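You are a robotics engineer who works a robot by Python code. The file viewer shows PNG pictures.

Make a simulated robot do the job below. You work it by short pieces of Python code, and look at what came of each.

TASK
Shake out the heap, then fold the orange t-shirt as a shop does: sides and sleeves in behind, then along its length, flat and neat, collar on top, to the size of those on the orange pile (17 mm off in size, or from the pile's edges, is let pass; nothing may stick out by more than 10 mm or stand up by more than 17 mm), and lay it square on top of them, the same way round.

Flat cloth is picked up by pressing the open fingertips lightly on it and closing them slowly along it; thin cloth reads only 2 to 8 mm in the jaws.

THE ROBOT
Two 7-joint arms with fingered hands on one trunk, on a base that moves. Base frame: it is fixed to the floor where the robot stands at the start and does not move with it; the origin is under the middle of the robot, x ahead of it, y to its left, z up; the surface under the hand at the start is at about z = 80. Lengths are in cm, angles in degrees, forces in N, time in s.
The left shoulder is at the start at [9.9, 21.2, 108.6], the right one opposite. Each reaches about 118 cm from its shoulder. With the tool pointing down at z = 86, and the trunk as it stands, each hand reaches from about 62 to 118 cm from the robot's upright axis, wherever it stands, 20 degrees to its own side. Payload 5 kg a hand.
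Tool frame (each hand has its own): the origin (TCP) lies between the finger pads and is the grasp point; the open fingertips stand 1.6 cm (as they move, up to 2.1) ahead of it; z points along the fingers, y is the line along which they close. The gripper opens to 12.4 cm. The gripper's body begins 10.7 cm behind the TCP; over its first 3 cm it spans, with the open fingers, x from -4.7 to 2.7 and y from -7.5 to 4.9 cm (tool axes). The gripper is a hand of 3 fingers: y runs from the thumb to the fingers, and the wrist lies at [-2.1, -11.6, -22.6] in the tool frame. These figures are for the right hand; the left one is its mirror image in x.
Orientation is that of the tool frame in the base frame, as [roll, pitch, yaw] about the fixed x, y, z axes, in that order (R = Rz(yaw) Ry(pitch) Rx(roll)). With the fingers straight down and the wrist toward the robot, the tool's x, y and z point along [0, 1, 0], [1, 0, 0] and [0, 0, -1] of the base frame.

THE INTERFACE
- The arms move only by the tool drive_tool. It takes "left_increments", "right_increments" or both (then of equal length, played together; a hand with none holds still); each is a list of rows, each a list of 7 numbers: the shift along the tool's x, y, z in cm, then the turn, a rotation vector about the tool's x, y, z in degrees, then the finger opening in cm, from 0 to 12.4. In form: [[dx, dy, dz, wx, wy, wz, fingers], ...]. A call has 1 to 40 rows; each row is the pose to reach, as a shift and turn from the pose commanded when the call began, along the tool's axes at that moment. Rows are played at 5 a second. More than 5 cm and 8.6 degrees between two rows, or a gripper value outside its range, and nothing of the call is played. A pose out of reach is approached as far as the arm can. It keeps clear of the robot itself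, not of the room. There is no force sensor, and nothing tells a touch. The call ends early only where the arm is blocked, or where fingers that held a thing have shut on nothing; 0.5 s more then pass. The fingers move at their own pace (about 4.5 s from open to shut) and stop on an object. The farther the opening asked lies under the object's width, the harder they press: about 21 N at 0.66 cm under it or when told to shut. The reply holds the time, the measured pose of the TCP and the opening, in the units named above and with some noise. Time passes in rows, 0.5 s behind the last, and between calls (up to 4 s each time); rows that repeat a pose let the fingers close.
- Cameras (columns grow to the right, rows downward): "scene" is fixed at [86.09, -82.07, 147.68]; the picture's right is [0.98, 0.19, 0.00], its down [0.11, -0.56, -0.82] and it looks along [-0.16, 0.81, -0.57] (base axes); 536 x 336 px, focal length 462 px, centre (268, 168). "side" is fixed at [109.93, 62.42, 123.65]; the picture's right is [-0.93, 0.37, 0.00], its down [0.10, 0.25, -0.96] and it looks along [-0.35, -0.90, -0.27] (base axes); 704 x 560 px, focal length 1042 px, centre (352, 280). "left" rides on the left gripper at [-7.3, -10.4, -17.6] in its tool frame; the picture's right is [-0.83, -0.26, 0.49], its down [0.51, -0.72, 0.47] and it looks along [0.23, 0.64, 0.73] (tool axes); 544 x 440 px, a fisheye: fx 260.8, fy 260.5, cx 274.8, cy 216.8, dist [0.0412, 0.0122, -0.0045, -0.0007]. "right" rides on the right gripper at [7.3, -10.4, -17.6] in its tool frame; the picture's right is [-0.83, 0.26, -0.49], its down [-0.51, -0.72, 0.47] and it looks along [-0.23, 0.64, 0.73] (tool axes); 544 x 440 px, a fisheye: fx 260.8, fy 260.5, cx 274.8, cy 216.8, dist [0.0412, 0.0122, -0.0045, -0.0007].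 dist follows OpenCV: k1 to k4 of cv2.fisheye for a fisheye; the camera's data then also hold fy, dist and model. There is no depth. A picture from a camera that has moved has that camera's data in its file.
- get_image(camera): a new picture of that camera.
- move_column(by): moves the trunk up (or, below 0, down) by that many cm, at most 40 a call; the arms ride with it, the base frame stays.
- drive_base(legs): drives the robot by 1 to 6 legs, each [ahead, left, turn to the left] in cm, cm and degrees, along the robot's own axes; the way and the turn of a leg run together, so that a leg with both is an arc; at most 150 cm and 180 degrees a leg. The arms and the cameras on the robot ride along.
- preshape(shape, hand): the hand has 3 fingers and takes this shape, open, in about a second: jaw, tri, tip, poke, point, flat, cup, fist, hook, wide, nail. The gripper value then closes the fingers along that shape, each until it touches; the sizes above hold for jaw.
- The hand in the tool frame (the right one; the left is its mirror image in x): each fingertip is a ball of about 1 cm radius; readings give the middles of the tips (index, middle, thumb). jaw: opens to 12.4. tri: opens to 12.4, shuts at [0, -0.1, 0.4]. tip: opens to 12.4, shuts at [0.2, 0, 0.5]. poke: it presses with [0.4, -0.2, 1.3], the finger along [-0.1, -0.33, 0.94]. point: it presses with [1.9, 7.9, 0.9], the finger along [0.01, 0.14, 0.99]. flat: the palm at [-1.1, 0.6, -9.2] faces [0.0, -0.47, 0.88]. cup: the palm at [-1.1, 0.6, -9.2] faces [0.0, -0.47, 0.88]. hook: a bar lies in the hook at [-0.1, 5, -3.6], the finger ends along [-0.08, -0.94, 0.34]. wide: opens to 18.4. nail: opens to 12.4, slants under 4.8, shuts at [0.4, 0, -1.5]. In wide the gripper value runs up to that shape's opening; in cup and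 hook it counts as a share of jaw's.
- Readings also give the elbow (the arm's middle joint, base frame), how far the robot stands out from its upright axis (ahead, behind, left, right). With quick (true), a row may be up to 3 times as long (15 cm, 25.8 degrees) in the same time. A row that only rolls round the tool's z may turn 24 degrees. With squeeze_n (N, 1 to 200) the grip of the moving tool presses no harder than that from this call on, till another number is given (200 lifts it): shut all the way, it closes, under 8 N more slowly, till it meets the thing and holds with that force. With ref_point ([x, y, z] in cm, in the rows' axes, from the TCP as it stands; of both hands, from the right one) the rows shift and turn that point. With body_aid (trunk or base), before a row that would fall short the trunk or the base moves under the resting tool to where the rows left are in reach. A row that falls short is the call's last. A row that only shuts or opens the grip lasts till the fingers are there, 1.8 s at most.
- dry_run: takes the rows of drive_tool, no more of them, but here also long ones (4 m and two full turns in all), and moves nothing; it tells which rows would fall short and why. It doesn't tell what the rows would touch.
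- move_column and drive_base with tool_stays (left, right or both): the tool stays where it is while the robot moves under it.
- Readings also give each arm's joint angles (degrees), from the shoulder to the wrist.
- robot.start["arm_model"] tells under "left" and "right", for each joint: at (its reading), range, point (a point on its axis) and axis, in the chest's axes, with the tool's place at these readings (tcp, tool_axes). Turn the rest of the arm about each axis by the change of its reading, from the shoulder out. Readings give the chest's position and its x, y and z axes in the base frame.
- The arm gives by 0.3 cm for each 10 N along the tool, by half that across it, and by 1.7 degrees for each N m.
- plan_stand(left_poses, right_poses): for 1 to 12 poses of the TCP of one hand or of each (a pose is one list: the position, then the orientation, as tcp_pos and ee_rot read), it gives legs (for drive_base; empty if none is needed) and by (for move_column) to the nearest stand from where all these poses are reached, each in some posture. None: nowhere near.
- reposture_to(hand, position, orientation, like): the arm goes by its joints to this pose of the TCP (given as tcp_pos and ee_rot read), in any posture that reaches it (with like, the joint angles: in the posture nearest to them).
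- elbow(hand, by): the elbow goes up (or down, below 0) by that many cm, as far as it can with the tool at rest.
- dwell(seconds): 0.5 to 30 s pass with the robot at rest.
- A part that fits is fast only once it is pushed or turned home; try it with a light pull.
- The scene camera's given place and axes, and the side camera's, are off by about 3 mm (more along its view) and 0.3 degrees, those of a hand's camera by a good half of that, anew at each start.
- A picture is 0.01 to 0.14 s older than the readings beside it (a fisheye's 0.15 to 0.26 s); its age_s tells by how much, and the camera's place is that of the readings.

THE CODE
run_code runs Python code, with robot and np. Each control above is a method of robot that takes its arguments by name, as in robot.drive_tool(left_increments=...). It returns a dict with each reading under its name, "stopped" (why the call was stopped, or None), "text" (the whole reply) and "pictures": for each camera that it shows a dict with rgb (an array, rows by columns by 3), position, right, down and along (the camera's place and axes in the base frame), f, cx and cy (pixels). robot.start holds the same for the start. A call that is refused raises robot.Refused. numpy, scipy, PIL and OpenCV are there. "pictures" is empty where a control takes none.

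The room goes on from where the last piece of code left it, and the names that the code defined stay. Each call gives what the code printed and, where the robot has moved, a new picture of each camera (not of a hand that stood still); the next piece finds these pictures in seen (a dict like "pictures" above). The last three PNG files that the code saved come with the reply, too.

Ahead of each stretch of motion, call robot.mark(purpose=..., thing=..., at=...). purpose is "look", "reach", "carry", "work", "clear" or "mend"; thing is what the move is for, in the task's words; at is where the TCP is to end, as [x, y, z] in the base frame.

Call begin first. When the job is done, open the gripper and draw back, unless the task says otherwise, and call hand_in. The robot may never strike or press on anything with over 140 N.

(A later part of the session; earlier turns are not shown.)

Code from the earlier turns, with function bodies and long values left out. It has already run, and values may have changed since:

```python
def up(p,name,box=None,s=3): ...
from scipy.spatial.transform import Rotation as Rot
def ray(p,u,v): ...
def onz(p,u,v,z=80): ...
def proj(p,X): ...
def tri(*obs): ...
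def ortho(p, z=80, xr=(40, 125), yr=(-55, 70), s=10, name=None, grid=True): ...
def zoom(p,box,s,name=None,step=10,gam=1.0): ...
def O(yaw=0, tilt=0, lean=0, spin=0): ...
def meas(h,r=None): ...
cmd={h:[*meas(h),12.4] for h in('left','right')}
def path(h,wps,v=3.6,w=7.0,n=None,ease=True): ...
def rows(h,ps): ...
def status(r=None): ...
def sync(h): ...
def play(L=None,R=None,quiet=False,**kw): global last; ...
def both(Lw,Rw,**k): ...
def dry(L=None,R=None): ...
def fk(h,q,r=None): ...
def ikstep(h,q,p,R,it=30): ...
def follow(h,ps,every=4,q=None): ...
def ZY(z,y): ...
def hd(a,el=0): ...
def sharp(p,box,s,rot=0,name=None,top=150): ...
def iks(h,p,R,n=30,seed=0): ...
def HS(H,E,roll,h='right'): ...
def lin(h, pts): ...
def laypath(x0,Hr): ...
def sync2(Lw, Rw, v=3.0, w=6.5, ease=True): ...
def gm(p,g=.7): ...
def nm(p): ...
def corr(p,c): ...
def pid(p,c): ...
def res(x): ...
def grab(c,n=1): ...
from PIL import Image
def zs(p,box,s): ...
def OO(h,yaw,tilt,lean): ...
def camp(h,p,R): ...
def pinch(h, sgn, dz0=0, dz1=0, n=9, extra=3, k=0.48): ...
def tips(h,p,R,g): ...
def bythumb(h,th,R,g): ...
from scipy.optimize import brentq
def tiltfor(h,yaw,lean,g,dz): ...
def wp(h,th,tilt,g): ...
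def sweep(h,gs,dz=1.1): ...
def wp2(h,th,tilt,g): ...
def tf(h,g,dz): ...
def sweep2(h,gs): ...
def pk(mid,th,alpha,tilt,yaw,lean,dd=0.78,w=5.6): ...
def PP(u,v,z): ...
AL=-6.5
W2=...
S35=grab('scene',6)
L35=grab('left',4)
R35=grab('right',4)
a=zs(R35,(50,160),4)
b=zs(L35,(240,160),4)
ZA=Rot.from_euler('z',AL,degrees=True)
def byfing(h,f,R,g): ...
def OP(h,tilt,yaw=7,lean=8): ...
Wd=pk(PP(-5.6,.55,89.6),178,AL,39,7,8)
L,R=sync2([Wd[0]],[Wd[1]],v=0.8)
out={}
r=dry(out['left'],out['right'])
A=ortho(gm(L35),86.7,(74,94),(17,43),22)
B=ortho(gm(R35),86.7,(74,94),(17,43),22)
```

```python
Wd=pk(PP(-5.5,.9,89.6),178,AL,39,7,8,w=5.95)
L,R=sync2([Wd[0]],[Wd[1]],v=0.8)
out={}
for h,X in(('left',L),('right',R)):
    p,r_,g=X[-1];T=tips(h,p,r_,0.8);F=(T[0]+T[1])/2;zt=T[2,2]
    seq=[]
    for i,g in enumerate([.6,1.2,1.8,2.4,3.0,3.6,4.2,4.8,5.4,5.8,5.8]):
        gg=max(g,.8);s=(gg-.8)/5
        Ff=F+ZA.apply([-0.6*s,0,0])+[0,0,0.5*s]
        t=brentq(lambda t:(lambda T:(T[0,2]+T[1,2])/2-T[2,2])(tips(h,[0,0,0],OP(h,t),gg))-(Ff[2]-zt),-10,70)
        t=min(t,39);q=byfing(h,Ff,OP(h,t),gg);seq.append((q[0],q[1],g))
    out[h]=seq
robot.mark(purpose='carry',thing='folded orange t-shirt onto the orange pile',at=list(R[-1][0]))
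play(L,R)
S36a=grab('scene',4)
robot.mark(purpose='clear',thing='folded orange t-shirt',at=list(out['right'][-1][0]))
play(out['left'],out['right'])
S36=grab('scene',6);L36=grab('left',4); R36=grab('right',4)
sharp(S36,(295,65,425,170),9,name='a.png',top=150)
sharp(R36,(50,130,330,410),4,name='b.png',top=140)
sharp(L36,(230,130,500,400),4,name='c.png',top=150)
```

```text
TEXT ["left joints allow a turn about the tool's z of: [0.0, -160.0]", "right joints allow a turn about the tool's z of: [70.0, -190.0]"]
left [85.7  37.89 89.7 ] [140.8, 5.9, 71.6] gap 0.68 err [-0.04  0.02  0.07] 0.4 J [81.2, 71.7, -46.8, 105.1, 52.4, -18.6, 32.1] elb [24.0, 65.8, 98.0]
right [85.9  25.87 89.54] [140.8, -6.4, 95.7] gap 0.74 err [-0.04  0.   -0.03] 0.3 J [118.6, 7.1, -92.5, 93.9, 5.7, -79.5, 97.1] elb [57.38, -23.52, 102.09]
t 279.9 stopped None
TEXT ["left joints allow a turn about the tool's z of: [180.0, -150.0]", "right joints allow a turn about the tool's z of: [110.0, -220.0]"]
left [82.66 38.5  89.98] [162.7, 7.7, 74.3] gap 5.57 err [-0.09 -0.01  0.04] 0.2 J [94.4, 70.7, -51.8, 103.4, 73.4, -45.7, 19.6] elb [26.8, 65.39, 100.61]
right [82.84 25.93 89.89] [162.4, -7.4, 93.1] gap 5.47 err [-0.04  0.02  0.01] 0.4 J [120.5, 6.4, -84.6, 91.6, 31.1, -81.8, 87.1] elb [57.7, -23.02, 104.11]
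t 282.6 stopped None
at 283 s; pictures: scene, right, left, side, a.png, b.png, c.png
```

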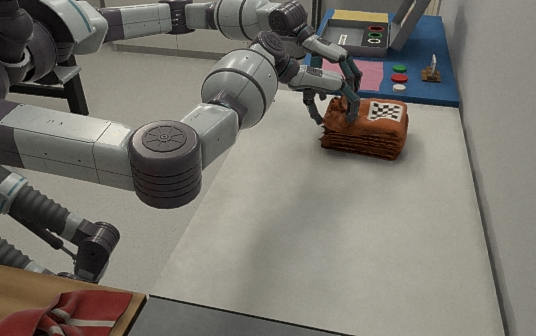

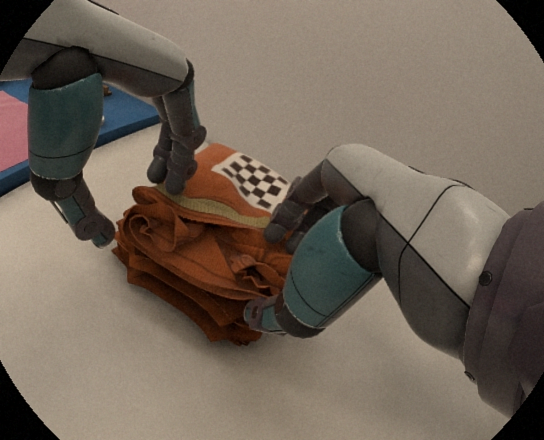

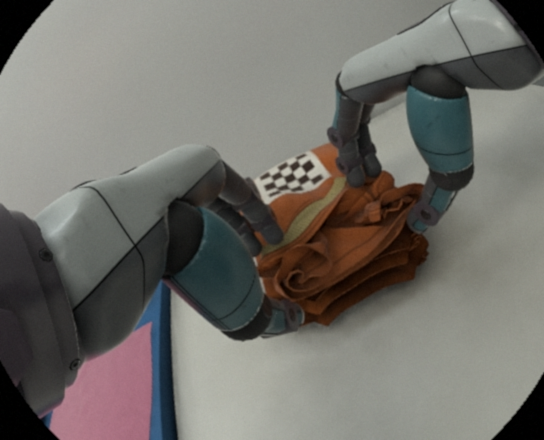

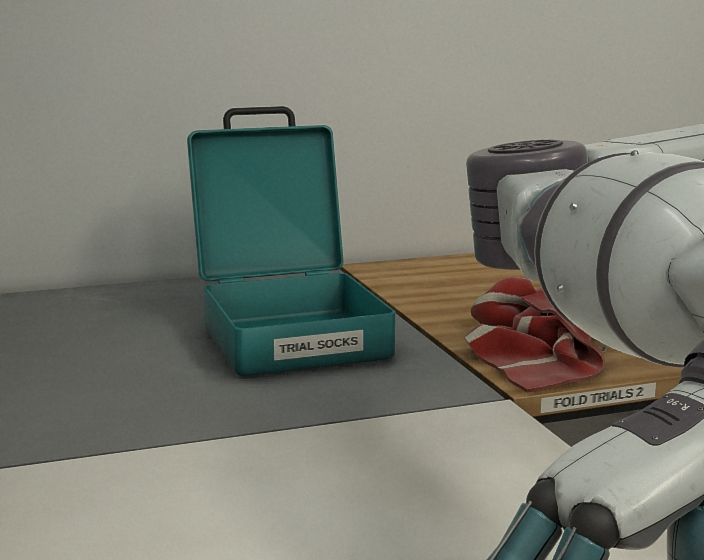

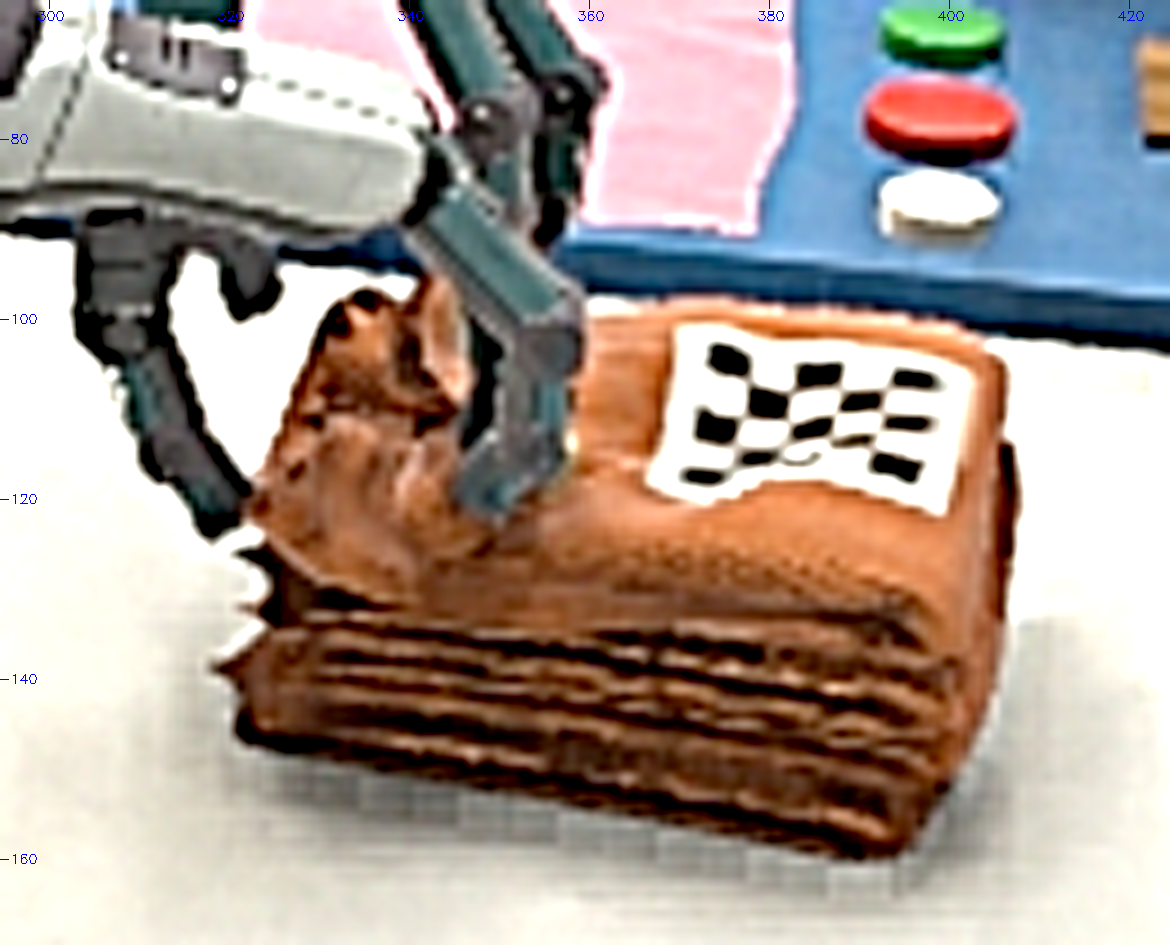

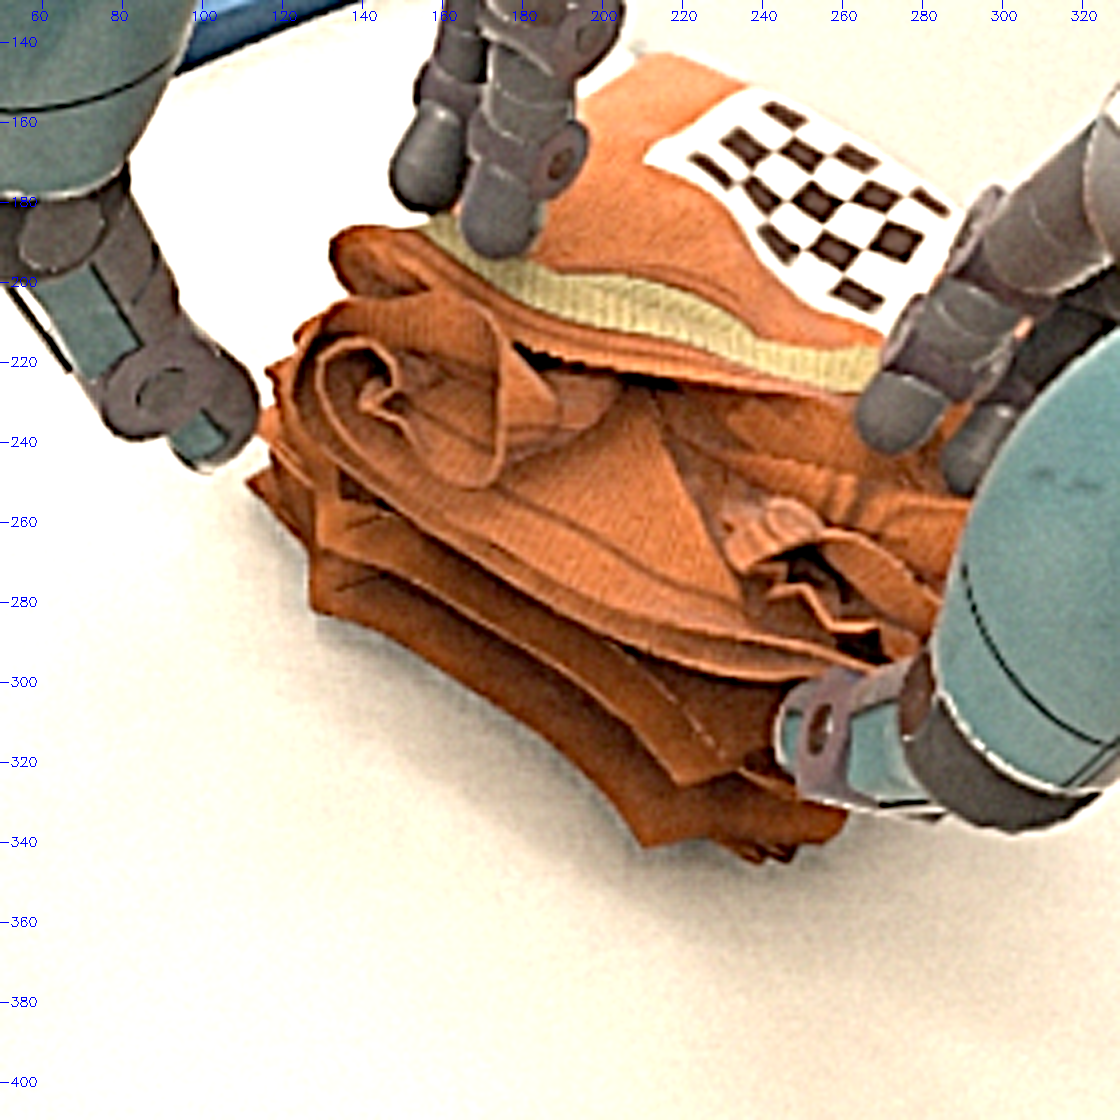

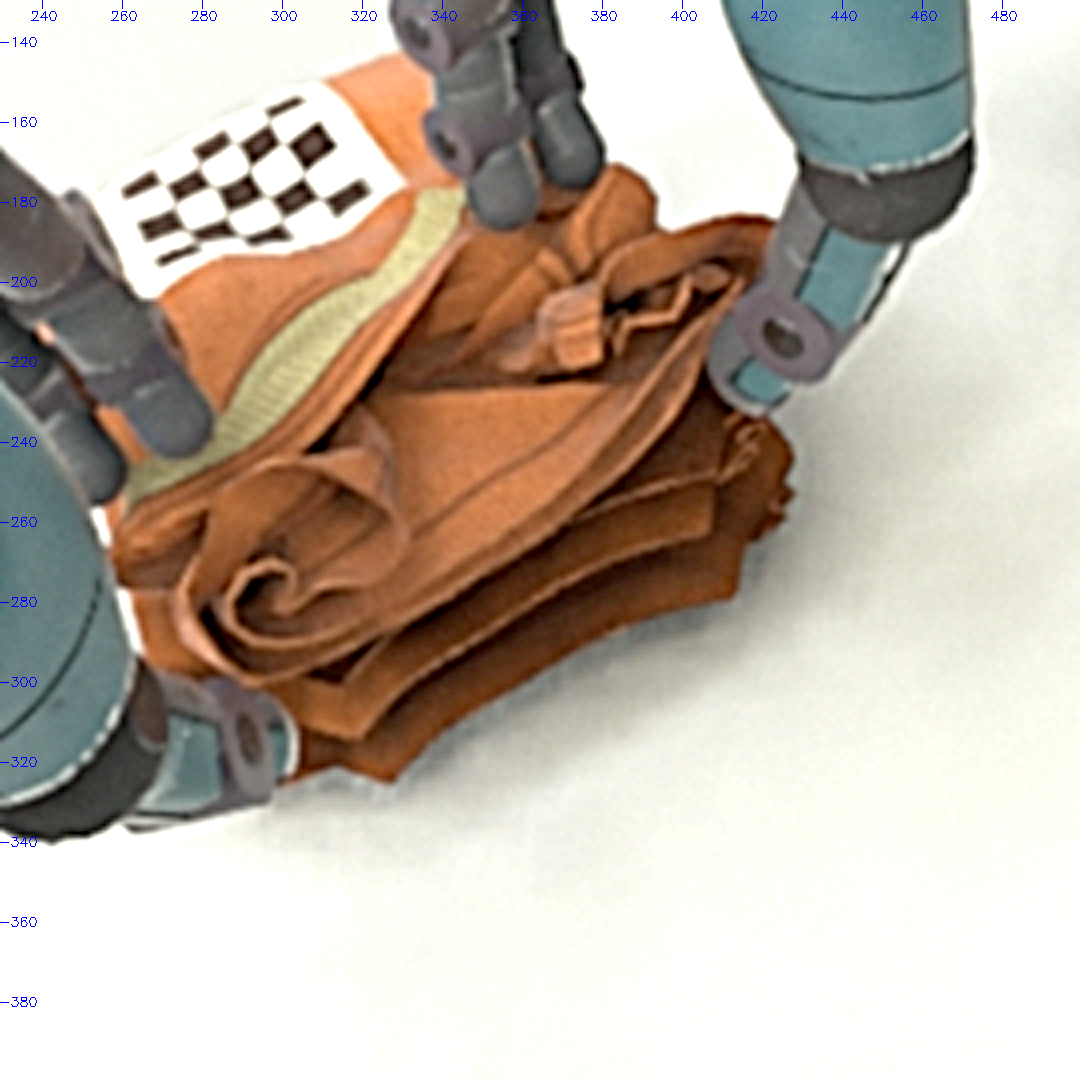

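```python
a=zs(R36,(50,130),4);b=zs(L36,(230,130),4);c=zs(S36,(295,65),9)
print('print near-left',tri(a(645,160),b(158,302),c(678,325)))
print('print far-left',tri(a(752,87),c(975,378)))
print('print near-right',tri(b(410,188),c(648,480)))
print('print far-right',tri(b(328,80),c(945,512)))
print('dot FL',tri(a(785,113),b(140,185),c(915,378)))
print('dot NL',tri(a(712,170),b(178,255),c(728,358)))
print('dot NR',tri(b(350,200),c(703,475)))
print('dot FR',tri(b(287,108),c(897,465)))
print('spiral',tri(a(365,402),b(278,603)))
print('flapL inner',tri(a(497,470),b(408,535)))
print('flapL top',tri(a(440,290),b(268,458)))
print('flapR',tri(a(735,570),b(560,365)))
print('shoulderL',tri(a(333,250),b(112,550)))
ims=[ortho(gm(p),z,(76,106),(18,44),18) for p,z in ((L36,89),(R36,89),(S36,89))]
Image.fromarray(np.hstack(ims)).save('a.png')
```

```text
print near-left (array([91.86, 35.44, 90.46]), [0.19, 0.28, 0.15])
print far-left (array([100.87,  34.9 ,  89.92]), [0.02, 0.02])
print near-right (array([91.25, 27.3 , 89.4 ]), [0.13, 0.13])
print far-right (array([99.42, 25.36, 90.14]), [0.24, 0.24])
dot FL (array([98.9 , 33.21, 90.52]), [0.1, 0.12, 0.07])
dot NL (array([93.46, 33.95, 90.32]), [0.1, 0.1, 0.04])
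dot NR (array([92.9 , 28.55, 89.11]), [0.07, 0.07])
dot FR (array([98.18, 27.52, 90.47]), [0.12, 0.12])
spiral (array([81.08, 37.14, 88.95]), [0.06, 0.06])
flapL inner (array([81.09, 34.15, 88.71]), [0.14, 0.14])
flapL top (array([80.62, 35.91, 92.78]), [0.01, 0.01])
flapR (array([81.99, 29.05, 88.75]), [0.24, 0.24])
shoulderL (array([82.93, 39.34, 90.73]), [0.26, 0.26])
at 283 s; pictures: a.png
```

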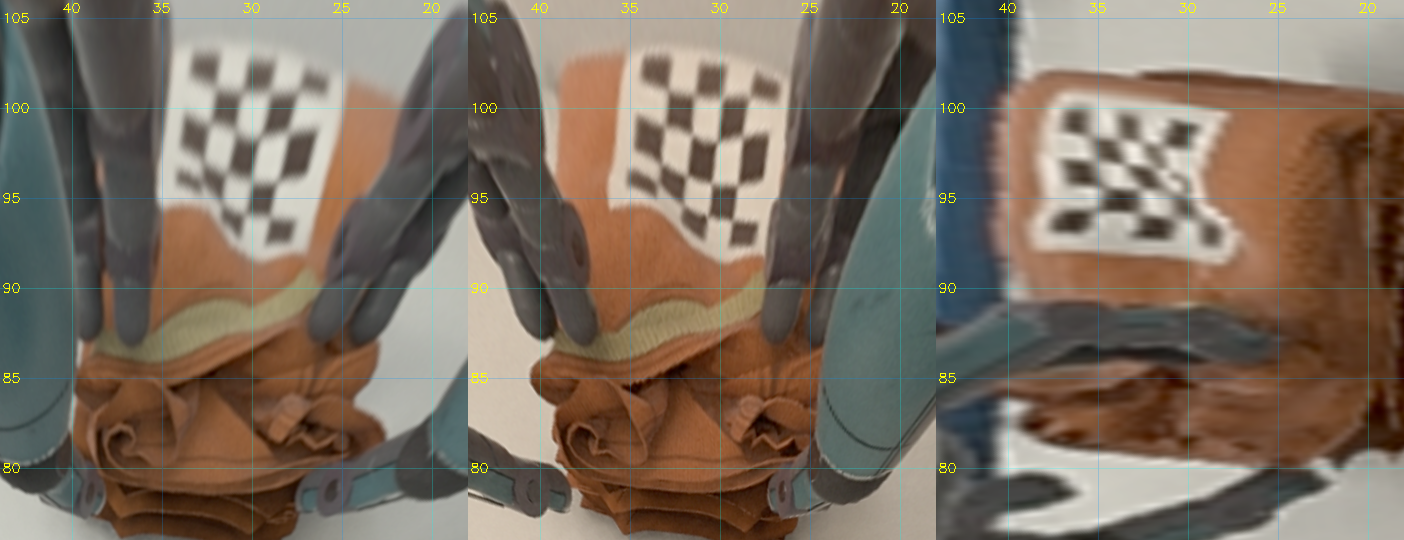

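```python
sharp(R36,(120,150,310,290),6,name='a.png',top=150)
sharp(L36,(245,150,425,310),6,name='b.png',top=160)
sharp(S36,(315,88,375,140),18,name='c.png',top=150)
```

```text
at 283 s; pictures: a.png, b.png, c.png
```

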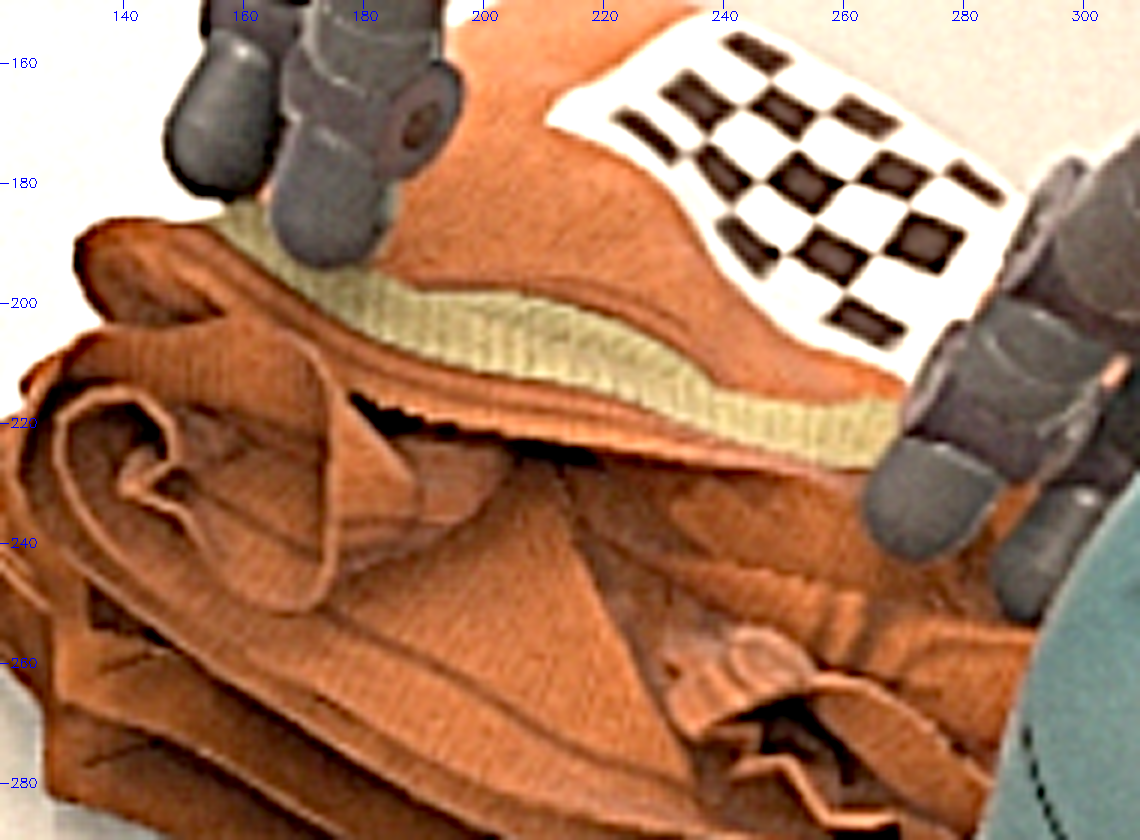

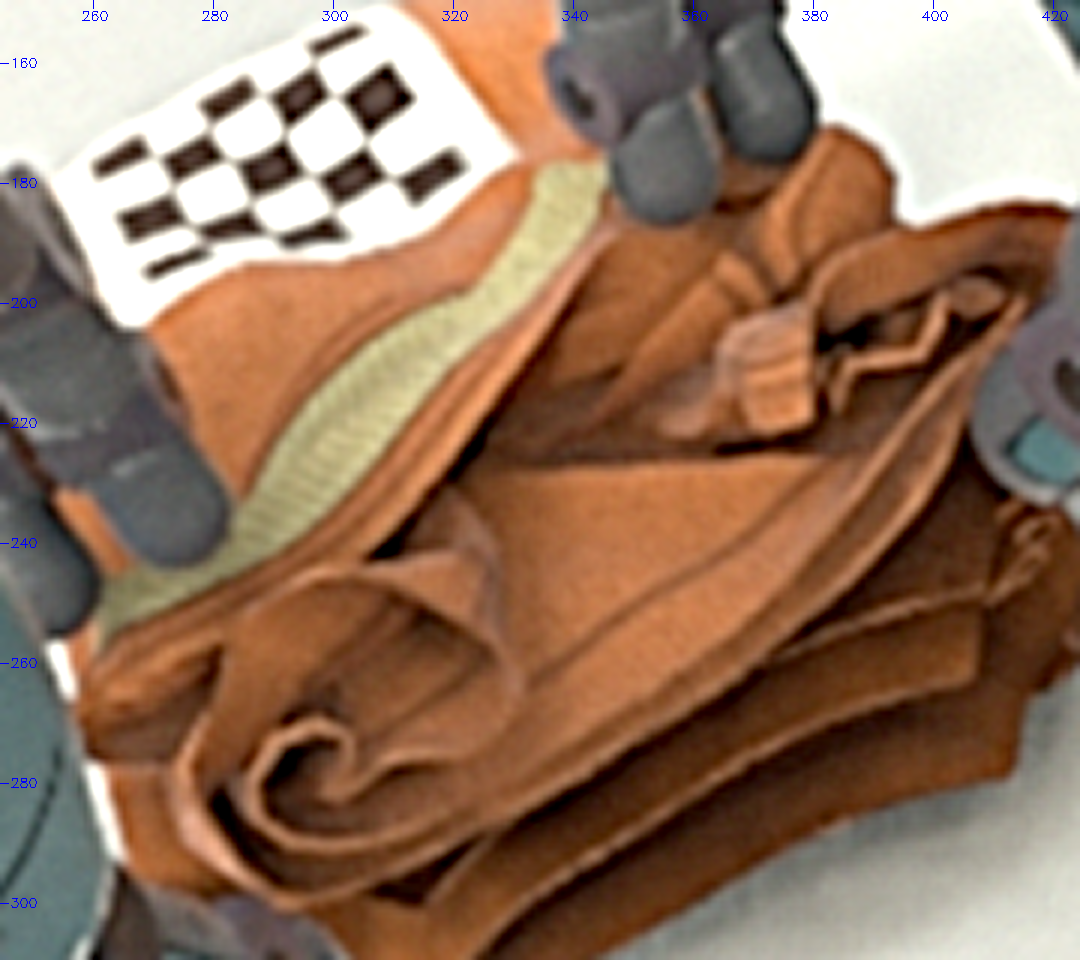

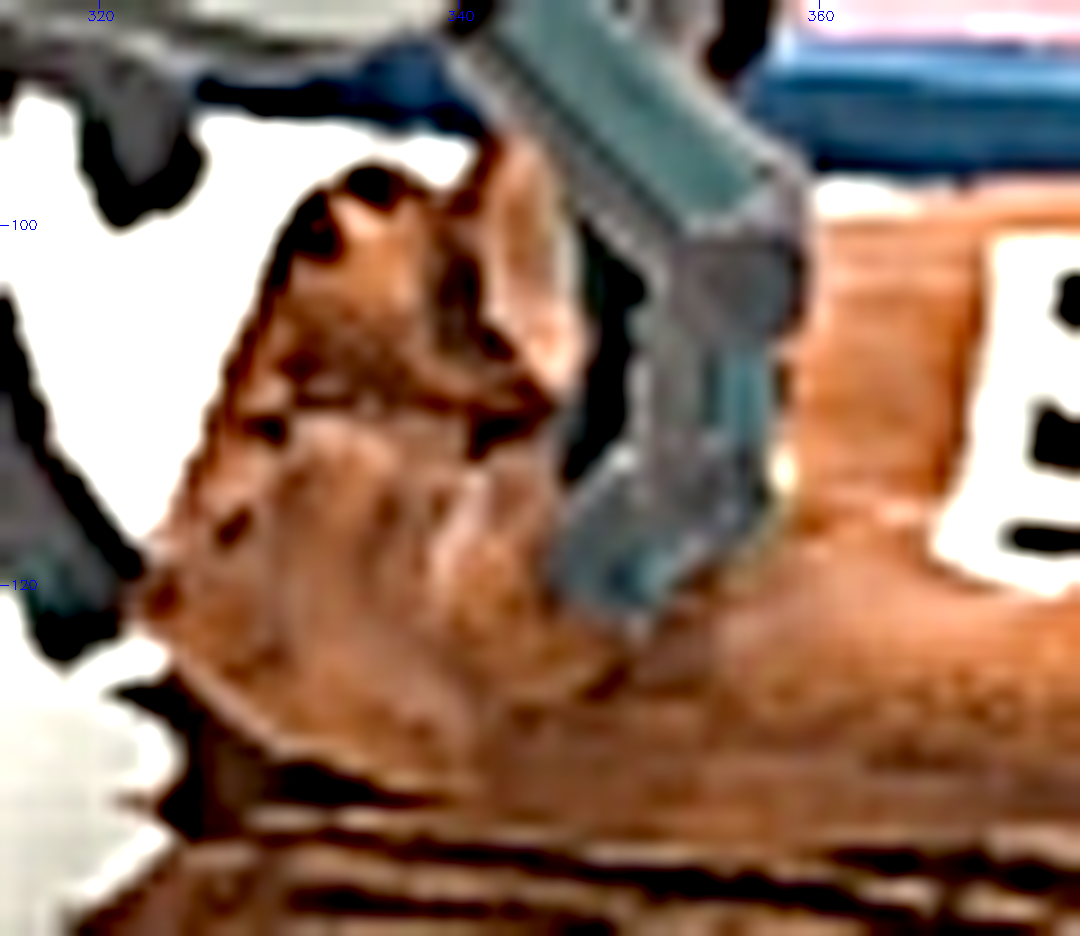

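```python
a=zs(R36,(120,150),6);b=zs(L36,(245,150),6);c=zs(S36,(315,88),18)
print('kink',tri(a(712,386),b(472,285)))
print('hump',tri(a(545,297),b(335,378)))
print('left tip',tri(a(222,203),b(103,587)))
print('left band base',tri(a(212,222),b(100,640)))
print('right tip',tri(b(540,163),c(785,470)))
print('right sh',tri(b(835,127),c(570,695)))
print('hem R corner',tri(b(1060,208),c(140,600)))
print('hemL top',tri(a(290,318),b(335,563)),tri(a(290,318),b(335,563),c(370,170)))
print('apex',tri(a(590,463),b(480,440)))
for h in cmd: print(h,tips(h,*cmd[h]).round(2))
```

```text
kink (array([86.58, 30.76, 90.7 ]), [0.05, 0.05])
hump (array([86.15, 33.55, 91.02]), [0.0, 0.0])
left tip (array([84.76, 38.24, 91.03]), [0.09, 0.09])
left band base (array([85.74, 38.79, 89.68]), [0.06, 0.06])
right tip (array([89.1 , 27.8 , 90.33]), [0.07, 0.07])
right sh (array([86.5 , 23.11, 89.03]), [0.24, 0.24])
hem R corner (array([80.47, 23.48, 89.81]), [0.43, 0.43])
hemL top (array([81.25, 35.58, 92.32]), [0.18, 0.18]) (array([82.53, 35.65, 91.06]), [0.51, 0.24, 0.34])
apex (array([85.91, 31.93, 88.67]), [0.08, 0.08])
left [[86.21 36.73 90.75]
 [86.94 39.12 90.43]
 [79.13 39.33 88.4 ]]
right [[86.65 26.87 90.69]
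 [86.83 24.38 90.37]
 [79.17 25.93 88.34]]
at 283 s; pictures: none, as the robot has not moved
```

```python
def bf(h,f,tilt,g,yaw=10,lean=7): return byfing(h,f,OP(h,tilt,yaw,lean),g)
Lw=[bf('left',(86.8,37.9,93.0),10,5.4,8,8),bf('left',(88.6,37.7,94.0),-4,4,10,9),bf('left',(89.2,37.6,92.6),-9,3.4,11,9),bf('left',(88.8,37.6,90.9),-10,3.2,11,9)]
Rw=[bf('right',(87.2,25.6,93.0),10,5.4,8,8),bf('right',(90.5,25.7,93.8),-4,4,10,9),bf('right',(91.9,25.7,92.3),-9,3.4,11,9),bf('right',(91.6,25.8,90.4),-10,3.2,11,9)]
L,R=sync2(Lw,Rw,v=1.6,w=5.5)
sv={h:list(cmd[h]) for h in cmd};cmd['left']=list(L[-1]);cmd['right']=list(R[-1])
L2=lin('left',[(*bf('left',(83.6,38.1,90.8),-10,3.2,11,9),8)]);R2=lin('right',[(*bf('right',(84.0,26.2,90.4),-10,3.2,11,9),8)])
cmd.update(sv)
print([round(float(np.linalg.norm(camp('left',*l[:2])-camp('right',*r[:2]))),1) for l,r in zip(L+L2,R+R2)])
print([tips('right',*x)[2].round(1).tolist() for x in R])
r=dry(L+L2,R+R2);follow('left',L+L2,4);follow('right',R+R2,4)
```

```text
[7.0, 7.0, 7.1, 7.1, 7.2, 7.3, 7.2, 7.1, 7.0, 7.0, 6.9, 6.8, 6.7, 6.6, 6.5, 6.4, 6.3, 6.3]
[[79.2, 25.9, 88.8], [79.3, 25.9, 90.0], [79.7, 25.8, 91.6], [80.6, 25.8, 92.8], [82.4, 25.7, 93.8], [84.3, 25.7, 94.4], [86.0, 25.7, 93.9], [86.5, 25.7, 92.8], [86.5, 25.7, 91.8], [86.4, 25.8, 91.5]]
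every row is in reach
left fingertips at the last pose, as now bent (base frame): [[84.4, 36.5, 90.8], [85.1, 38.8, 90.4], [77.3, 39.7, 92.1]]
right fingertips at the last pose, as now bent (base frame): [[85.1, 27.6, 90.3], [85.2, 25.1, 89.9], [77.5, 26.1, 91.6]]
0 [82.75 38.51 90.3 ] [ 95.  70. -52. 103.  74. -47.  19.] 0.0 elb [ 27.11  65.25 100.64] wr [ 67.1   47.69 108.12]
4 [84.62 38.37 94.36] [107.  61. -53.  91.  81. -70.  12.] 0.0 elb [ 35.07  61.46 101.89] wr [ 74.45  46.9  116.06]
8 [86.49 38.04 92.18] [111.  53. -57.  79.  82. -81.   8.] 0.0 elb [ 40.39  57.69 102.34] wr [ 80.88  45.71 115.77]
12 [84.42 38.23 91.83] [110.  56. -56.  83.  83. -81.   9.] 0.0 elb [ 38.71  58.99 102.14] wr [ 78.89  45.87 115.44]
16 [81.82 38.48 91.78] [109.  59. -56.  88.  84. -80.  11.] 0.0 elb [ 36.54  60.54 102.13] wr [ 76.29  46.12 115.39]
17 [81.17 38.54 91.76] [108.  60. -56.  89.  84. -80.  12.] 0.0 elb [ 36.    60.91 102.15] wr [ 75.64  46.18 115.38]
0 [82.89 25.9  90.26] [121.   6. -84.  91.  32. -82.  87.] 0.0 elb [ 57.66 -22.96 104.24] wr [ 65.57  20.46 108.08]
4 [85.79 25.83 94.21] [124.   3. -77.  77.  51. -81.  72.] 0.0 elb [ 57.86 -20.54 107.12] wr [ 73.96  19.79 115.9 ]
8 [89.22 25.89 91.72] [123.  -2. -74.  60.  61. -80.  59.] 0.0 elb [ 57.61 -16.32 106.82] wr [ 82.01  19.66 115.31]
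12 [86.29 26.07 91.36] [122.   0. -75.  67.  60. -82.  63.] 0.0 elb [ 57.71 -17.9  106.16] wr [ 79.17  19.84 114.98]
16 [82.49 26.27 91.36] [122.   2. -75.  74.  60. -85.  68.] 0.0 elb [ 57.77 -19.53 105.65] wr [ 75.37  20.04 114.98]
17 [81.54 26.32 91.36] [122.   3. -75.  76.  60. -85.  70.] 0.0 elb [ 57.77 -19.86 105.54] wr [ 74.42  20.09 114.98]
at 283 s; pictures: scene, side
```

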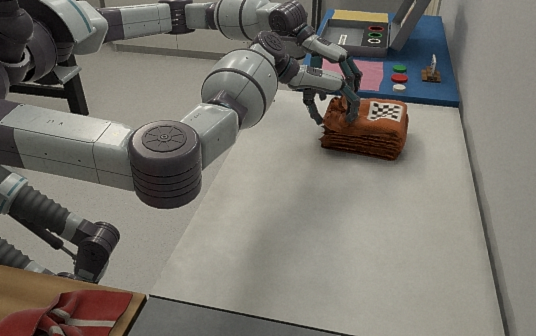

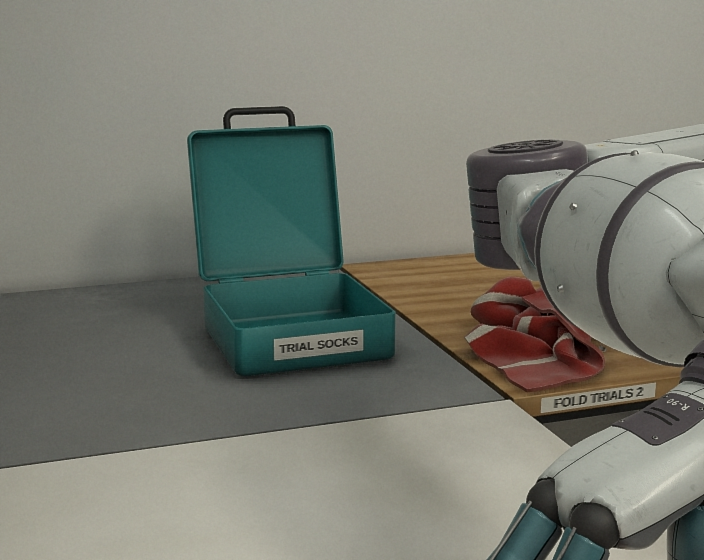

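```python
robot.mark(purpose='work',thing='orange t-shirt: turn the collar and shoulders out flat',at=[81.5,26.3,91.4])
Lw=[bf('left',(86.0,38.0,93.0),10,6.0,8,8)]+Lw[1:]
Rw=[bf('right',(86.2,25.7,93.0),10,6.0,8,8)]+Rw[1:]
L,R=sync2(Lw,Rw,v=1.6,w=5.5)
play(L+L2,R+R2)
S37=grab('scene',6);L37=grab('left',4); R37=grab('right',4)
sharp(S37,(295,65,425,170),9,name='a.png',top=150)
sharp(R37,(60,70,340,350),4,name='b.png',top=150)
sharp(L37,(210,70,490,350),4,name='c.png',top=160)
```

```text
TEXT ["left joints allow a turn about the tool's z of: [90.0, -60.0]", "right joints allow a turn about the tool's z of: [80.0, -120.0]"]
left [81.18 38.51 91.8 ] [-170.2, 8.9, 74.2] gap 3.31 err [ 0.01 -0.03  0.04] 0.4 J [108.5, 59.9, -56.4, 89.3, 84.0, -79.6, 11.9] elb [35.88, 61.11, 102.4]
right [81.5  26.3  91.35] [-170.2, -8.7, 92.9] gap 3.27 err [-0.04 -0.02 -0.01] 0.4 J [121.1, 2.5, -74.7, 76.4, 59.0, -85.7, 69.6] elb [57.8, -19.79, 105.3]
t 286.9 stopped None
at 287 s; pictures: scene, right, left, side, a.png, b.png, c.png
```

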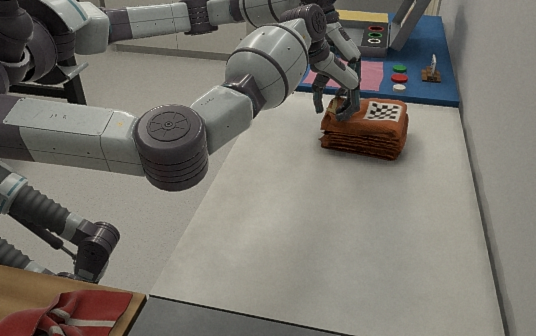

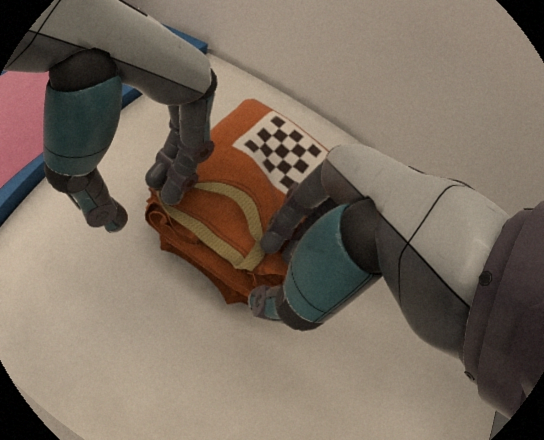

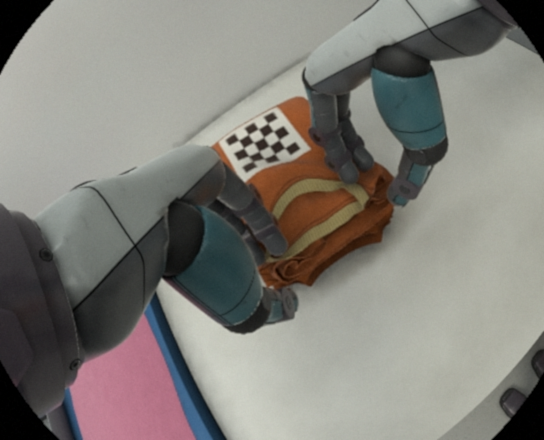

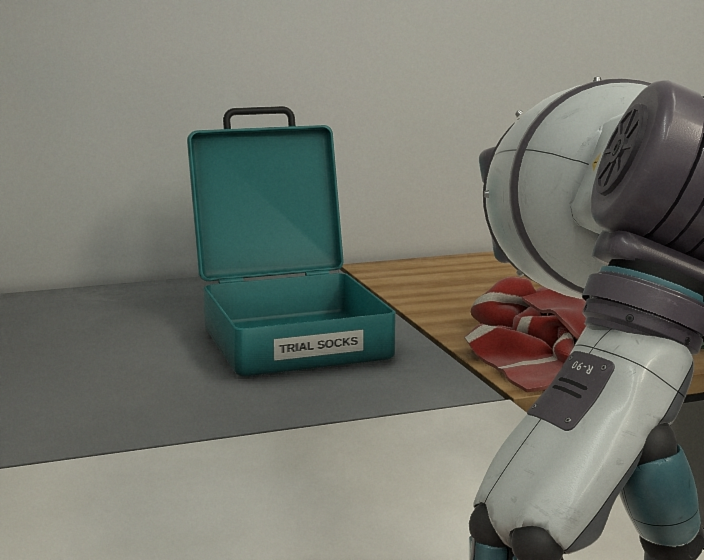

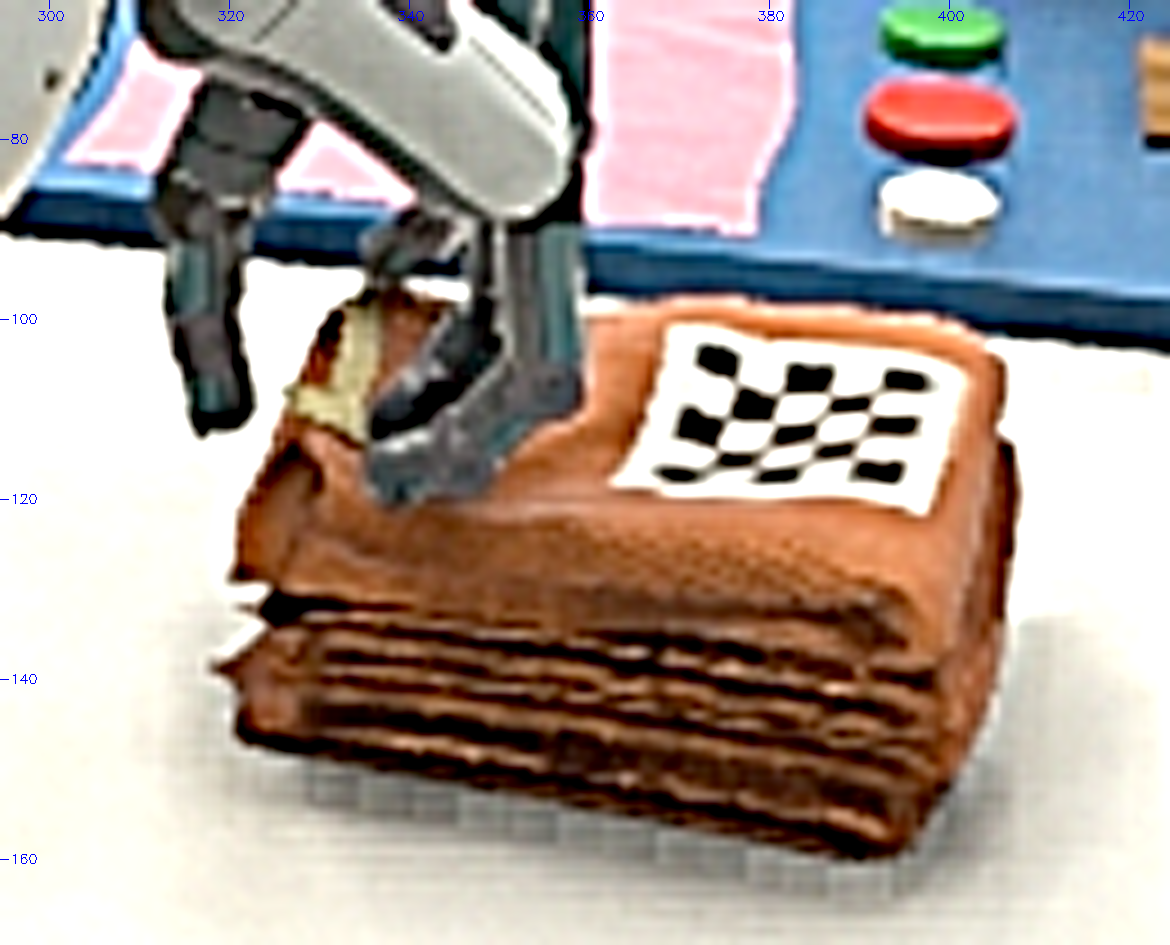

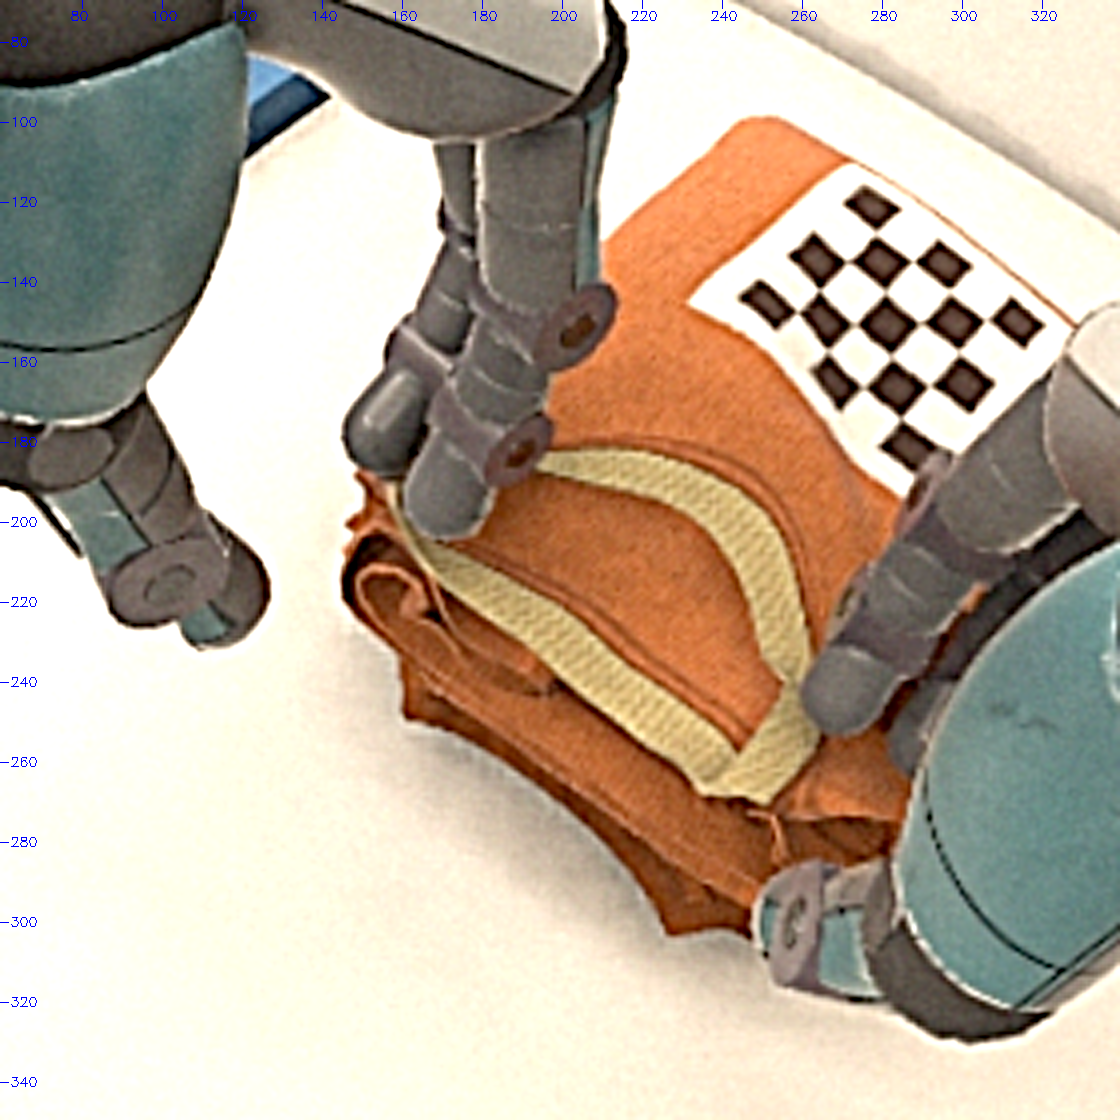

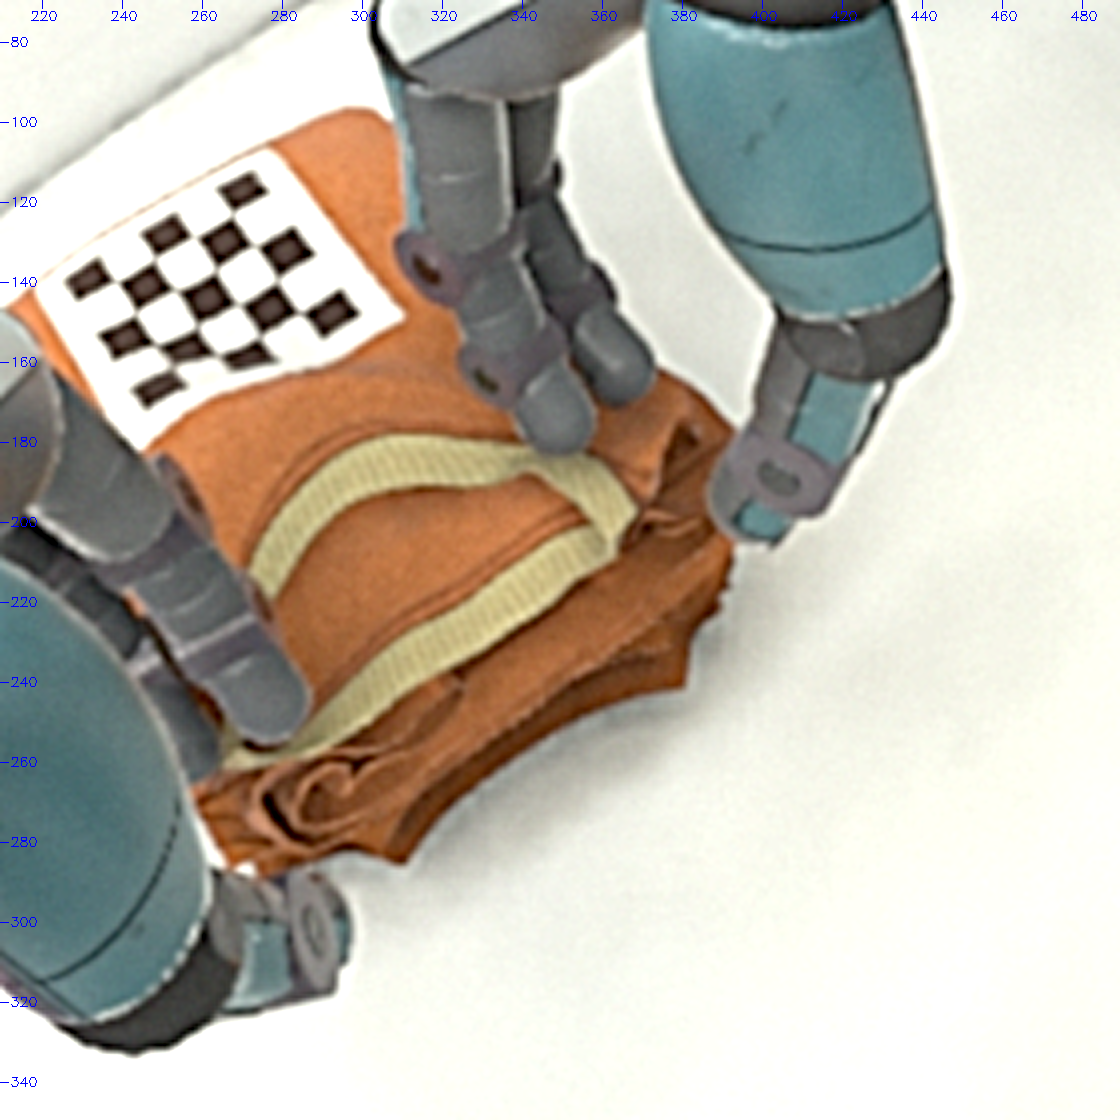

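```python
a=zs(R37,(60,70),4);b=zs(L37,(210,70),4);c=zs(S37,(295,65),9)
for n,o in {'right tip':(a(712,792),b(612,552)),'right band end':(a(768,802),b(640,510)),'collar front':(a(700,468),b(345,445)),'print NL':(a(688,302),b(142,450),c(668,325)),'print NR':(b(405,316),c(612,483)),'print FR':(b(272,148),c(925,512)),'print FL':(a(848,163),b(35,290),c(968,378)),
 'dot c':(a(884,325),b(208,300)),'dot nm':(a(835,385),b(248,357)),'dot NL':(a(765,305),b(160,390)),'dot NR':(a(912,448),b(332,314)),'spiral':(a(412,612),b(330,800)),'flapL inner':(a(550,690),b(462,685))}.items(): print(n,*tri(*o))
ims=[ortho(gm(p),z,(76,106),(18,44),20) for p,z in ((L37,89.5),(R37,89.5))]
Image.fromarray(np.hstack(ims)).save('a.png')
ims=[ortho(gm(p),z,(76,106),(18,44),20) for p,z in ((L37,87.3),(R37,87.3))]
Image.fromarray(np.hstack(ims)).save('b.png')
```

```text
right tip [80.25 29.24 91.37] [0.07, 0.07]
right band end [80.5  28.17 91.6 ] [0.02, 0.02]
collar front [84.4  32.41 94.96] [0.03, 0.03]
print NL [91.57 35.48 90.51] [0.26, 0.24, 0.1]
print NR [90.3  27.15 89.38] [0.02, 0.02]
print FR [98.87 25.44 90.13] [0.19, 0.19]
print FL [100.48  34.53  89.95] [0.28, 0.23, 0.17]
dot c [93.87 31.01 90.94] [0.11, 0.11]
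dot nm [91.75 31.32 90.3 ] [0.14, 0.14]
dot NL [91.94 33.86 91.4 ] [0.08, 0.08]
dot NR [91.25 28.76 90.14] [0.09, 0.09]
spiral [81.54 37.38 87.77] [0.09, 0.09]
flapL inner [81.07 33.31 89.3 ] [0.03, 0.03]
at 287 s; pictures: a.png, b.png
```

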